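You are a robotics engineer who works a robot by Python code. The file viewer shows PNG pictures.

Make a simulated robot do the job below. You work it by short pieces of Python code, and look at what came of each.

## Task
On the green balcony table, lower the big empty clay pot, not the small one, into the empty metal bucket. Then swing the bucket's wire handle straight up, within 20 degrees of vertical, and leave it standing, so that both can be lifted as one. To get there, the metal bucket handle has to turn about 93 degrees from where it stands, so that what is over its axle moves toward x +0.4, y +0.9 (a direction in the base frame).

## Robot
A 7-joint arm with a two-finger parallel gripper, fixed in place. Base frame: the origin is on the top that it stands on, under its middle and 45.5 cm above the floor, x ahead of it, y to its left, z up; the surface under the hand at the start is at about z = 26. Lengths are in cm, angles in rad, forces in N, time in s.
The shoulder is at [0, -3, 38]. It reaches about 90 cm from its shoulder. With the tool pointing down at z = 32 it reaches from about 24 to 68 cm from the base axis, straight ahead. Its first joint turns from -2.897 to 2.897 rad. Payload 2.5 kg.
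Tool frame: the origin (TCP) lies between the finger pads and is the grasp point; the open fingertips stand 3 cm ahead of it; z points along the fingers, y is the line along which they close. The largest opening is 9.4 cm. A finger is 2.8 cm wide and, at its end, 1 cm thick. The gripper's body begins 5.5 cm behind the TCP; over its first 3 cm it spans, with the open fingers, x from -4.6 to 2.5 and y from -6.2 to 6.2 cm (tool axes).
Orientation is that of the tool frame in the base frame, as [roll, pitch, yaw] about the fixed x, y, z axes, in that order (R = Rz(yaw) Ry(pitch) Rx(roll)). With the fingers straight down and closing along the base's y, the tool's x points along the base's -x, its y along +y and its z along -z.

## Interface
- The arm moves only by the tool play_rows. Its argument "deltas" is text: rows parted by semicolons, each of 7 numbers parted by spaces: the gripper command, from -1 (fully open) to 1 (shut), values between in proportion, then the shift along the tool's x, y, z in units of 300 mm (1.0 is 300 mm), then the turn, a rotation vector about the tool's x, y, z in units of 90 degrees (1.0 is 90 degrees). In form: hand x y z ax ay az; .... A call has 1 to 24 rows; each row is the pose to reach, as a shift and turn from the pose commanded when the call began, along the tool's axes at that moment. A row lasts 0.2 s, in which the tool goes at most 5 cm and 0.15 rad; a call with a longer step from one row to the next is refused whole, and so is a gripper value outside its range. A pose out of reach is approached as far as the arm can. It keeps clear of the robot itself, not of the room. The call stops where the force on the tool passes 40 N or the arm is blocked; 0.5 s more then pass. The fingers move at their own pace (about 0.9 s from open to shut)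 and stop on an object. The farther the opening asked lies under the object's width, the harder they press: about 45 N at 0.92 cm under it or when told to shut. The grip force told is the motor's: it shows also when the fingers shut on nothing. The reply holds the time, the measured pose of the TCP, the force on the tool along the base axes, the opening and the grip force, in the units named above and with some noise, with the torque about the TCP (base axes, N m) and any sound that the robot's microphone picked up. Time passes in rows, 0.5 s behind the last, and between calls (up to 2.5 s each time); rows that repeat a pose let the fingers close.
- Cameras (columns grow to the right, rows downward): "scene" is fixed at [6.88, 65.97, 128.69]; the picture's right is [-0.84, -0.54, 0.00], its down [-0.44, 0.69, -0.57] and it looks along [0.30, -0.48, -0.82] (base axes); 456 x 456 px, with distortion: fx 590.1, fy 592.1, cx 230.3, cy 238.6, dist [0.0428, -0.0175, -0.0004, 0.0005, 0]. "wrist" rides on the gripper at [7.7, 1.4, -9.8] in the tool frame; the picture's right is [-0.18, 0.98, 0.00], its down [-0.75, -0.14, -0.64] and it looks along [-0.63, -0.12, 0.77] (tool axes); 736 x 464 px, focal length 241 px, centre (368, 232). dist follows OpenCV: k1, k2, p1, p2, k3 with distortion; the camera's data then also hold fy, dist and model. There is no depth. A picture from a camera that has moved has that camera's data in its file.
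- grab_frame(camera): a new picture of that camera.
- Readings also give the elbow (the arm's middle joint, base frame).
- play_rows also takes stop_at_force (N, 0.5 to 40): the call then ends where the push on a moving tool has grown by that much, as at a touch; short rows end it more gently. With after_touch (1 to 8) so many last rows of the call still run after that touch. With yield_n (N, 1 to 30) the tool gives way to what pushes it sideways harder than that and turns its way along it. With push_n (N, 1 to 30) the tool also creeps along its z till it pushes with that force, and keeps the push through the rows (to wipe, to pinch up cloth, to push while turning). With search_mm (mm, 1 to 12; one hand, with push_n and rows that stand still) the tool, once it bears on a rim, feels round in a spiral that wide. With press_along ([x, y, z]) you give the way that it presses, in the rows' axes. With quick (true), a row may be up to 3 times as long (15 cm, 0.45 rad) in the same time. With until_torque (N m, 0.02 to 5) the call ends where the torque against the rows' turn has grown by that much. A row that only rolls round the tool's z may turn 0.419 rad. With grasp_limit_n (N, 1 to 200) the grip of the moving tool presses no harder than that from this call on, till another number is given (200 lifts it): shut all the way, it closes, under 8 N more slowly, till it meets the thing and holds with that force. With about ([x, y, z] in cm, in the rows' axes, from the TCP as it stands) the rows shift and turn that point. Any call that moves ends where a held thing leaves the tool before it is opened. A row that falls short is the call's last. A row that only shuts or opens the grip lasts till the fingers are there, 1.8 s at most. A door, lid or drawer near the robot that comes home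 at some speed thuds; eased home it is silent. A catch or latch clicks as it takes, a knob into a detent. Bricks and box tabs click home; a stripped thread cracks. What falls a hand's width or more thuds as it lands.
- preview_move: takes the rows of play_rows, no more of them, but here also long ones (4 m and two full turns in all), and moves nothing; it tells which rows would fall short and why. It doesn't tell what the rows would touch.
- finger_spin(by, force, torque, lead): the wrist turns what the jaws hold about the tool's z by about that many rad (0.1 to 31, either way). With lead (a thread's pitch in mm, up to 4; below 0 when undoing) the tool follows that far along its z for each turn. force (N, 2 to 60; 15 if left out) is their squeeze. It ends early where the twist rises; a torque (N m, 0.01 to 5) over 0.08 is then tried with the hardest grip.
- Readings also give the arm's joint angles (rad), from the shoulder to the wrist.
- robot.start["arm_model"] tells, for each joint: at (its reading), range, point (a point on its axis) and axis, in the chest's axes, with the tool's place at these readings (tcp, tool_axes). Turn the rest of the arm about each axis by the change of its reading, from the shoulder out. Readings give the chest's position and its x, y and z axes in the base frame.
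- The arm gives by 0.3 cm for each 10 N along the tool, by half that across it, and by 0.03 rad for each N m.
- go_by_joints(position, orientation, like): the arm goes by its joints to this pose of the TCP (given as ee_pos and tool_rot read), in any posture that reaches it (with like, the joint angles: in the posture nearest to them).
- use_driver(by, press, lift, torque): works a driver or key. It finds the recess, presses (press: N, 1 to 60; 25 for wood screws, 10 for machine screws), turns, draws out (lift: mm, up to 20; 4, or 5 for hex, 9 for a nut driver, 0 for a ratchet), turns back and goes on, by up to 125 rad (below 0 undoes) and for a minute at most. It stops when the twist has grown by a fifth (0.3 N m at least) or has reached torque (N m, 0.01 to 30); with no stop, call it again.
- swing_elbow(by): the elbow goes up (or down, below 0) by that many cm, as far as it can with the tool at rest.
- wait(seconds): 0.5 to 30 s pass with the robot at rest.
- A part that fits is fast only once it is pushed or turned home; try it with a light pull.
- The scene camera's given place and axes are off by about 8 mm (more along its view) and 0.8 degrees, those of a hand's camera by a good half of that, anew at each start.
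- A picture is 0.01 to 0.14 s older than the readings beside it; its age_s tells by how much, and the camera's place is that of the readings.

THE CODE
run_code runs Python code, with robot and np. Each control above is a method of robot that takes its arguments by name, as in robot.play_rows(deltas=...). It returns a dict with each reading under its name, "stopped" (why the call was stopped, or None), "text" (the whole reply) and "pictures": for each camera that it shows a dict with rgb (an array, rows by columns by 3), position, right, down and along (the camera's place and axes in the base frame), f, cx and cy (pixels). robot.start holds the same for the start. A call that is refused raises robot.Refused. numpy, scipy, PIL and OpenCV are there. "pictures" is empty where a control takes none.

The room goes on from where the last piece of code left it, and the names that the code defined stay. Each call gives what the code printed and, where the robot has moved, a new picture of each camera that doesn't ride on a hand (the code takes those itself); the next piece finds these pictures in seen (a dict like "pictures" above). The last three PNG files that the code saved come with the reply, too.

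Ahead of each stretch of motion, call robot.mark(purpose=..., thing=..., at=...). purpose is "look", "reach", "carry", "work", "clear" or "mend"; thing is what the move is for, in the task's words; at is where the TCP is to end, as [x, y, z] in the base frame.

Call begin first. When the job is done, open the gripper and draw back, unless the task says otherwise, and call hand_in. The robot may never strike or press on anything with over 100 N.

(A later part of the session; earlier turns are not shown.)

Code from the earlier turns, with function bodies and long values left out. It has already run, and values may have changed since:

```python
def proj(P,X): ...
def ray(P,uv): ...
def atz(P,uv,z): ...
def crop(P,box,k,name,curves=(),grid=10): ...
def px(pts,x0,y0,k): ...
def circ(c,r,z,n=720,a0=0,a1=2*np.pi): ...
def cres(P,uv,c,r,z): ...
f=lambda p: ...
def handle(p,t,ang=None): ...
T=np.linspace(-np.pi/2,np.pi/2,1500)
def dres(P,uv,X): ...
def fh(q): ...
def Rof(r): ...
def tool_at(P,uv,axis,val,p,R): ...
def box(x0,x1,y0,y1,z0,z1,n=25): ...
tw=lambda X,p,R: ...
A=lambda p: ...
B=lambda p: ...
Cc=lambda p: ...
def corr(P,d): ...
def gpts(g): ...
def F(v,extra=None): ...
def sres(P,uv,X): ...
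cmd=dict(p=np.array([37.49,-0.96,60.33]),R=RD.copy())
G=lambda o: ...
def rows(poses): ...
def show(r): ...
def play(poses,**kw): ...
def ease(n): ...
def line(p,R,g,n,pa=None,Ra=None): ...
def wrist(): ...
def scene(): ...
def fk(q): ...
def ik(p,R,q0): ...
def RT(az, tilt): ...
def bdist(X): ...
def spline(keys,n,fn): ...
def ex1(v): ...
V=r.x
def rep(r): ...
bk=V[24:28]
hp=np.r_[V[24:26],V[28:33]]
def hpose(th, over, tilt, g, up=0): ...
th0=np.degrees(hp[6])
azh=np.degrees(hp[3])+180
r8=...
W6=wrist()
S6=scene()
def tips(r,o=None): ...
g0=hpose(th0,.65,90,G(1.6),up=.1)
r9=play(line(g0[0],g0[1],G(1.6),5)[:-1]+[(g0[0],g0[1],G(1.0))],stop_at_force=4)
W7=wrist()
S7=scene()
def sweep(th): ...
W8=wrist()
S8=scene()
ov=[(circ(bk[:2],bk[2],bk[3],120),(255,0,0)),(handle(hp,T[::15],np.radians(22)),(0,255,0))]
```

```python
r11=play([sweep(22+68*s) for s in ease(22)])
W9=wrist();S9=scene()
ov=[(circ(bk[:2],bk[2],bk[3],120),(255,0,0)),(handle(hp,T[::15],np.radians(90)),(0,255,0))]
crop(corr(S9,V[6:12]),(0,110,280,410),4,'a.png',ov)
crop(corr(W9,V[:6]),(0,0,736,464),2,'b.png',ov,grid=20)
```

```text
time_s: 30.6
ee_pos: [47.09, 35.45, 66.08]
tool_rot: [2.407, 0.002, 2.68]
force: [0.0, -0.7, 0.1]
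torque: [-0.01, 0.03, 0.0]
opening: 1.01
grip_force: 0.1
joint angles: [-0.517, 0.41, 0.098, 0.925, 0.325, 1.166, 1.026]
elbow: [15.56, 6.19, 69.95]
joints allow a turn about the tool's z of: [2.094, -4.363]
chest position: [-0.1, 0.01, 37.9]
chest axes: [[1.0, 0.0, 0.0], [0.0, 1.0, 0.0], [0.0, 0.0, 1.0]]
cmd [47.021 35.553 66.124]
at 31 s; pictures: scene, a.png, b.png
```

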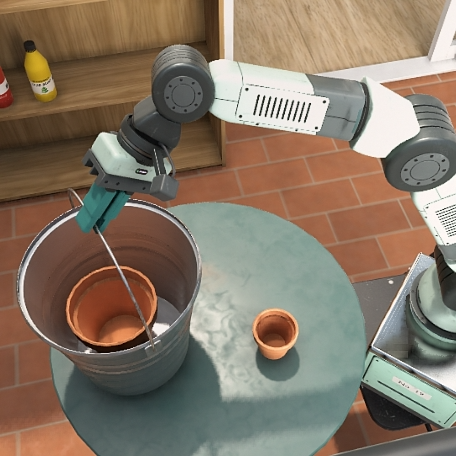

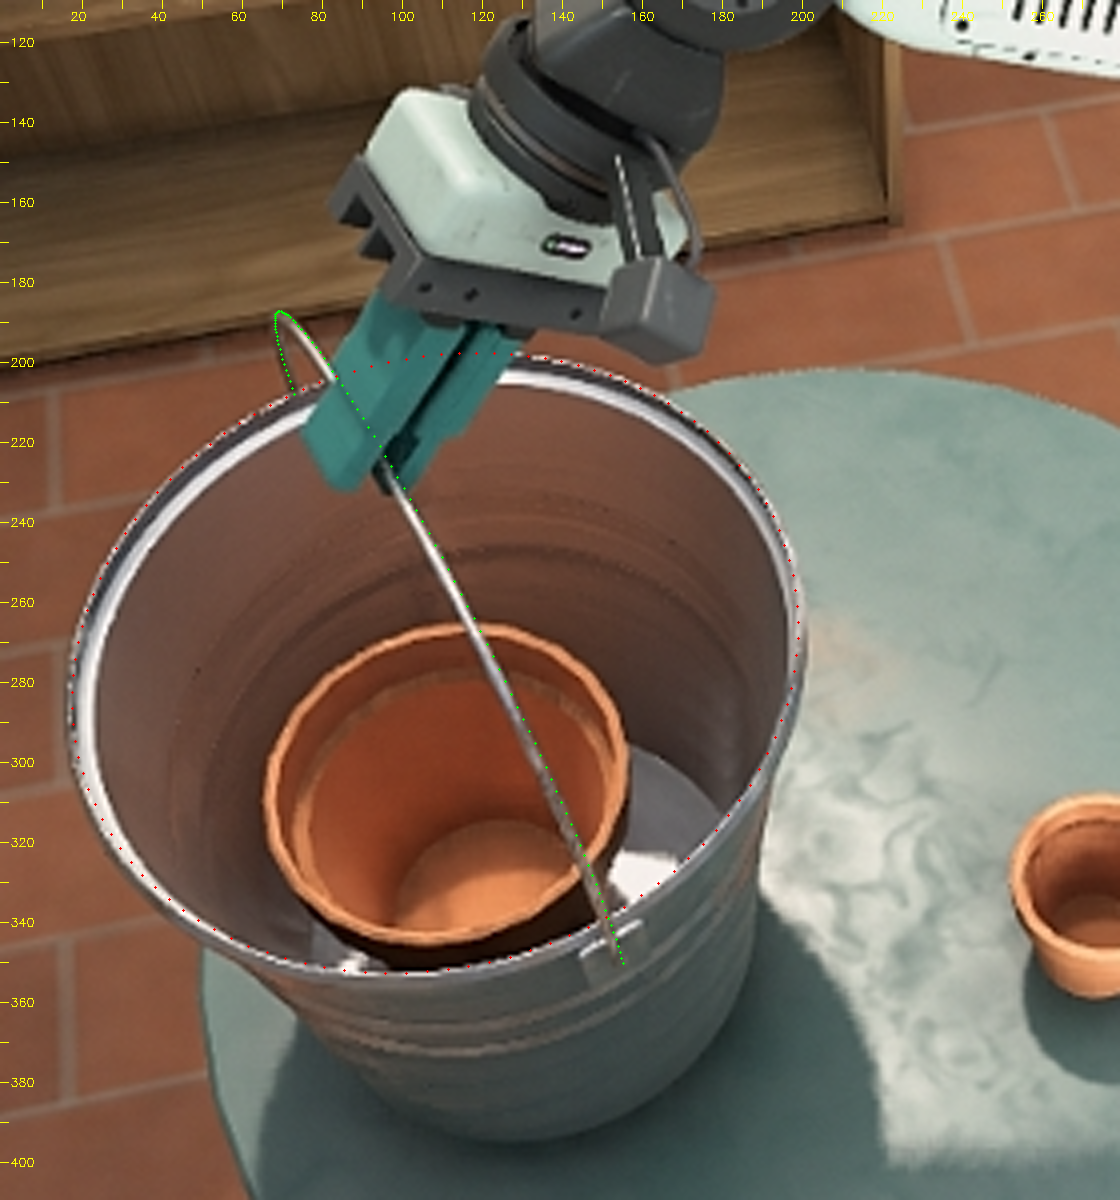

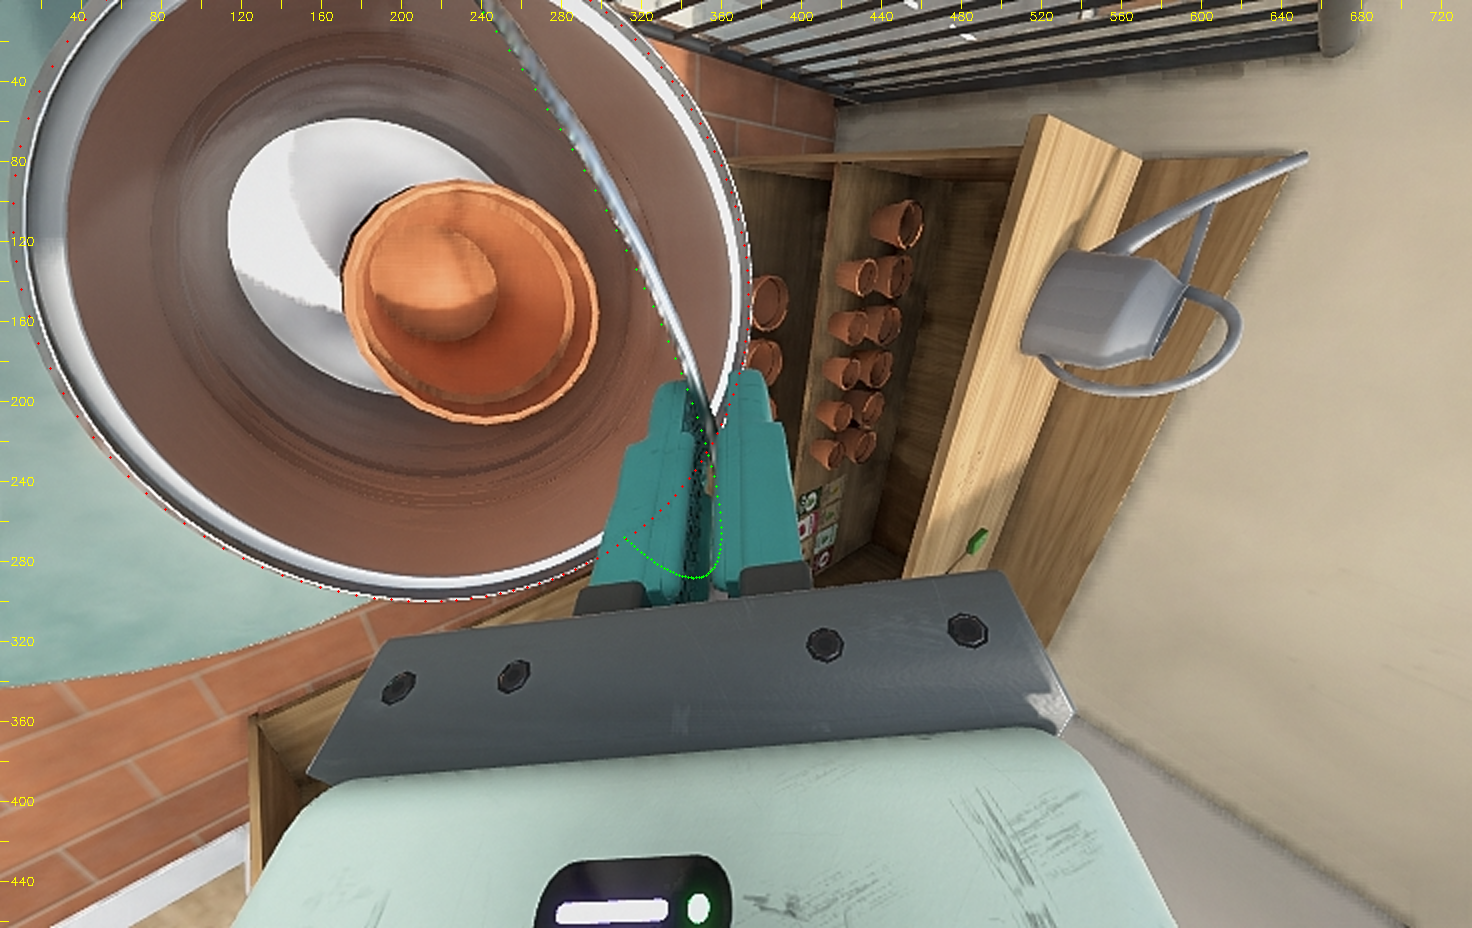

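```python
R=cmd['R'];p=cmd['p'].copy();fw=np.array([np.cos(np.radians(azh)),np.sin(np.radians(azh)),0])
end=p-12*fw+[0,0,6]
robot.mark(purpose='clear',thing='metal bucket handle',at=end.tolist())
ks=[[*p,azh,42],[*(p-4*R[:,2]),azh,42],[*end,azh,42]]
back=[(p,R,G(3.5))]+spline(ks,8,lambda k:(k[:3],RT(k[3],k[4]),-1))
pv=robot.preview_move(deltas=rows(back))['text'];print(pv)
if 'every row' in pv: r12=play(back)
W10=wrist();S10=scene()
crop(corr(S10,V[6:12]),(0,110,320,410),4,'a.png',ov)
crop(corr(W10,V[:6]),(0,0,736,464),2,'b.png',ov,grid=20)
```

```text
every row is in reach
time_s: 33.3
ee_pos: [41.73, 24.87, 72.23]
tool_rot: [2.404, 0.002, 2.679]
force: [0.3, -0.6, -0.3]
torque: [0.0, 0.01, 0.04]
opening: 9.39
grip_force: 0.0
joint angles: [-0.346, 0.15, 0.08, 1.101, 0.443, 1.307, 0.895]
elbow: [8.42, 0.45, 73.53]
joints allow a turn about the tool's z of: [2.094, -4.014]
chest position: [-0.1, 0.01, 37.9]
chest axes: [[1.0, 0.0, 0.0], [0.0, 1.0, 0.0], [0.0, 0.0, 1.0]]
cmd [41.722 24.786 72.124]
at 33 s; pictures: scene, a.png, b.png
```

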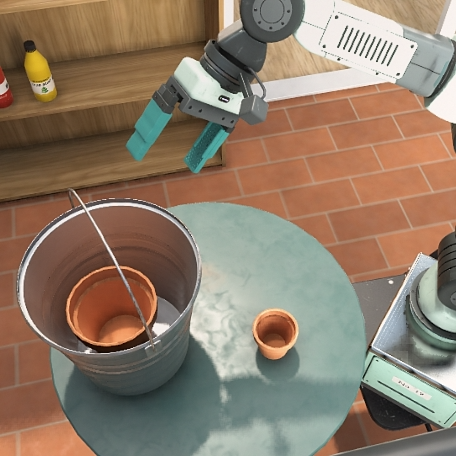

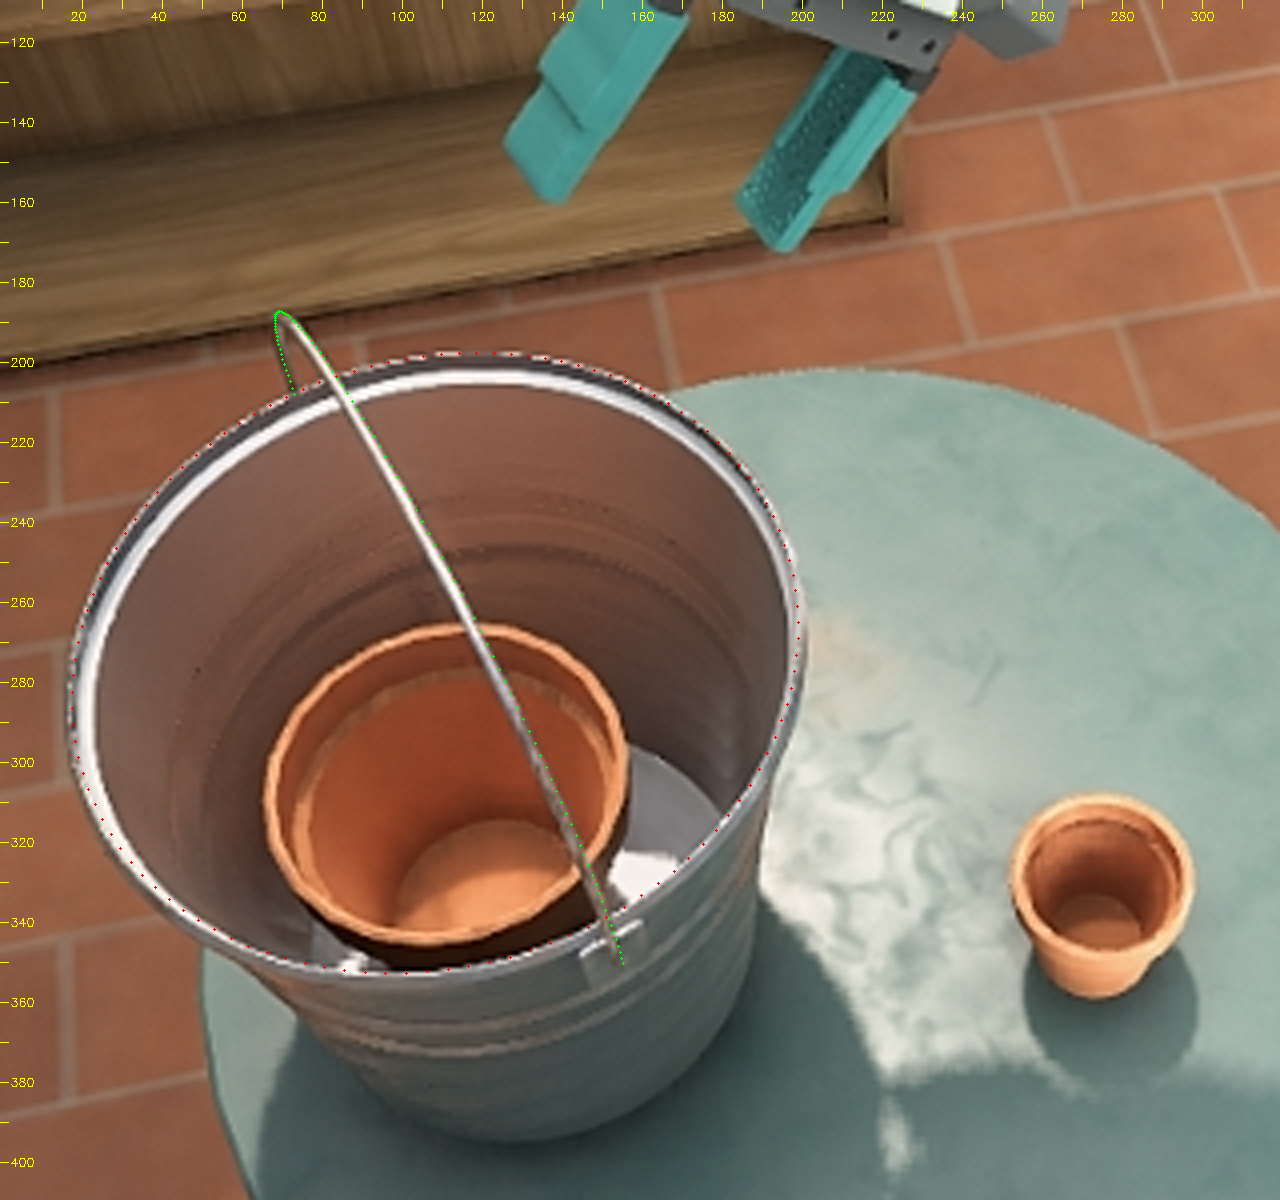

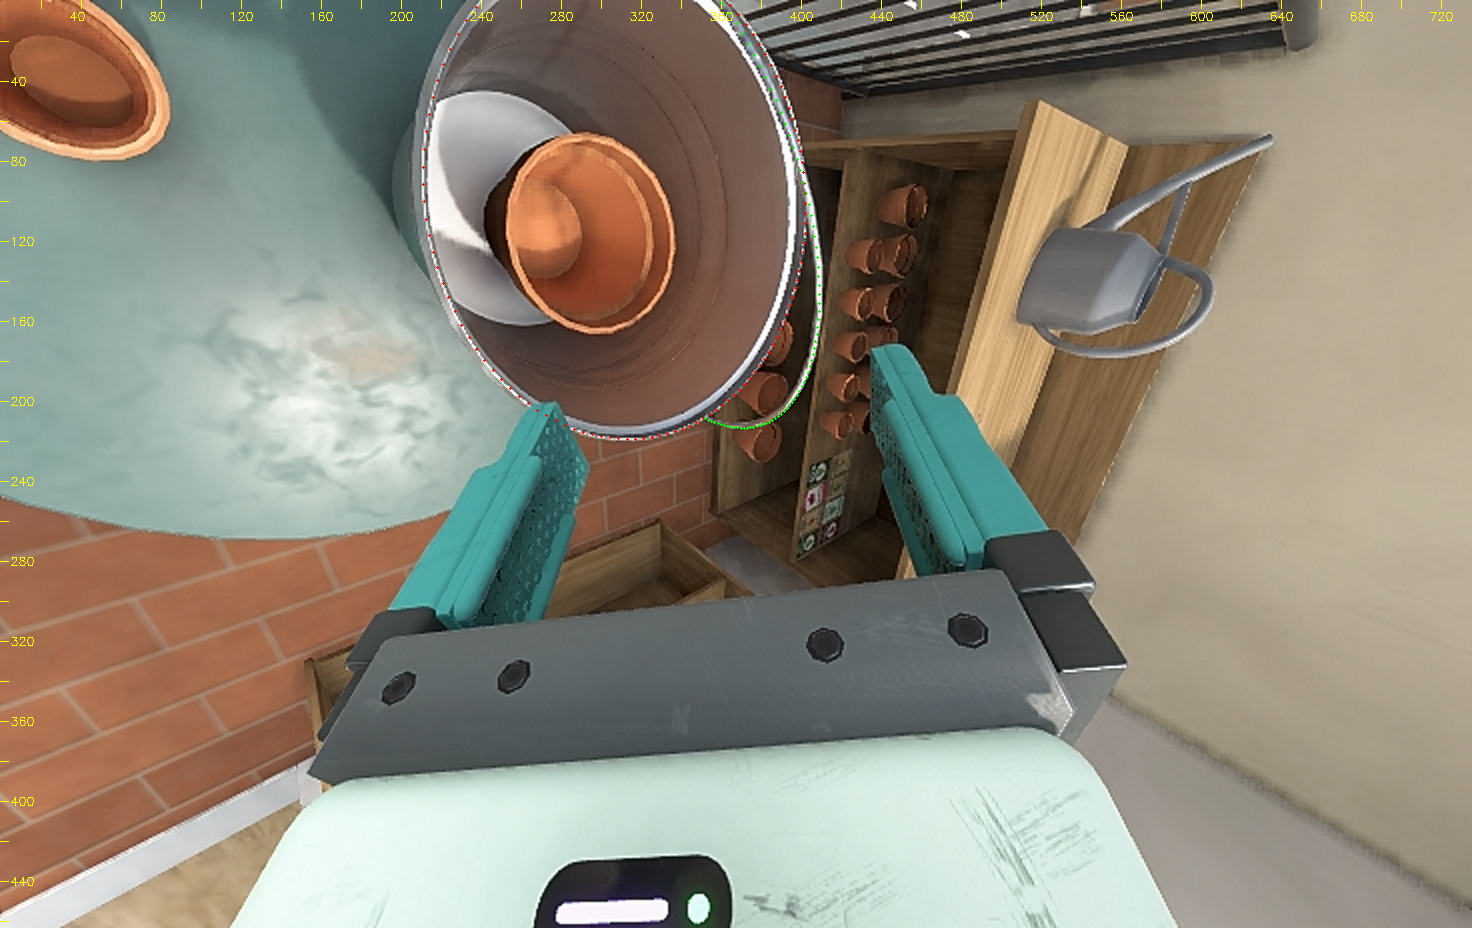

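```python
from scipy.ndimage import map_coordinates
def hang(P):
    Q=corr(P,V[6:12]);ths=np.arange(70,110,.1);sc=[]
    for t in ths:
        uv=proj(Q,handle(hp,np.linspace(-.55,-.2,60),np.radians(t)))
        sc.append(map_coordinates(P['rgb'][:,:,2].astype(float),[uv[:,1],uv[:,0]],order=1).mean())
    return ths[int(np.argmax(sc))]
print(hang(S9),hang(S10),hang(scene()))
```

```text
90.79999999999882 90.79999999999882 90.79999999999882
at 33 s; pictures: none, as the robot has not moved
```

Request:
hand_in()

```text
Handed in.
```

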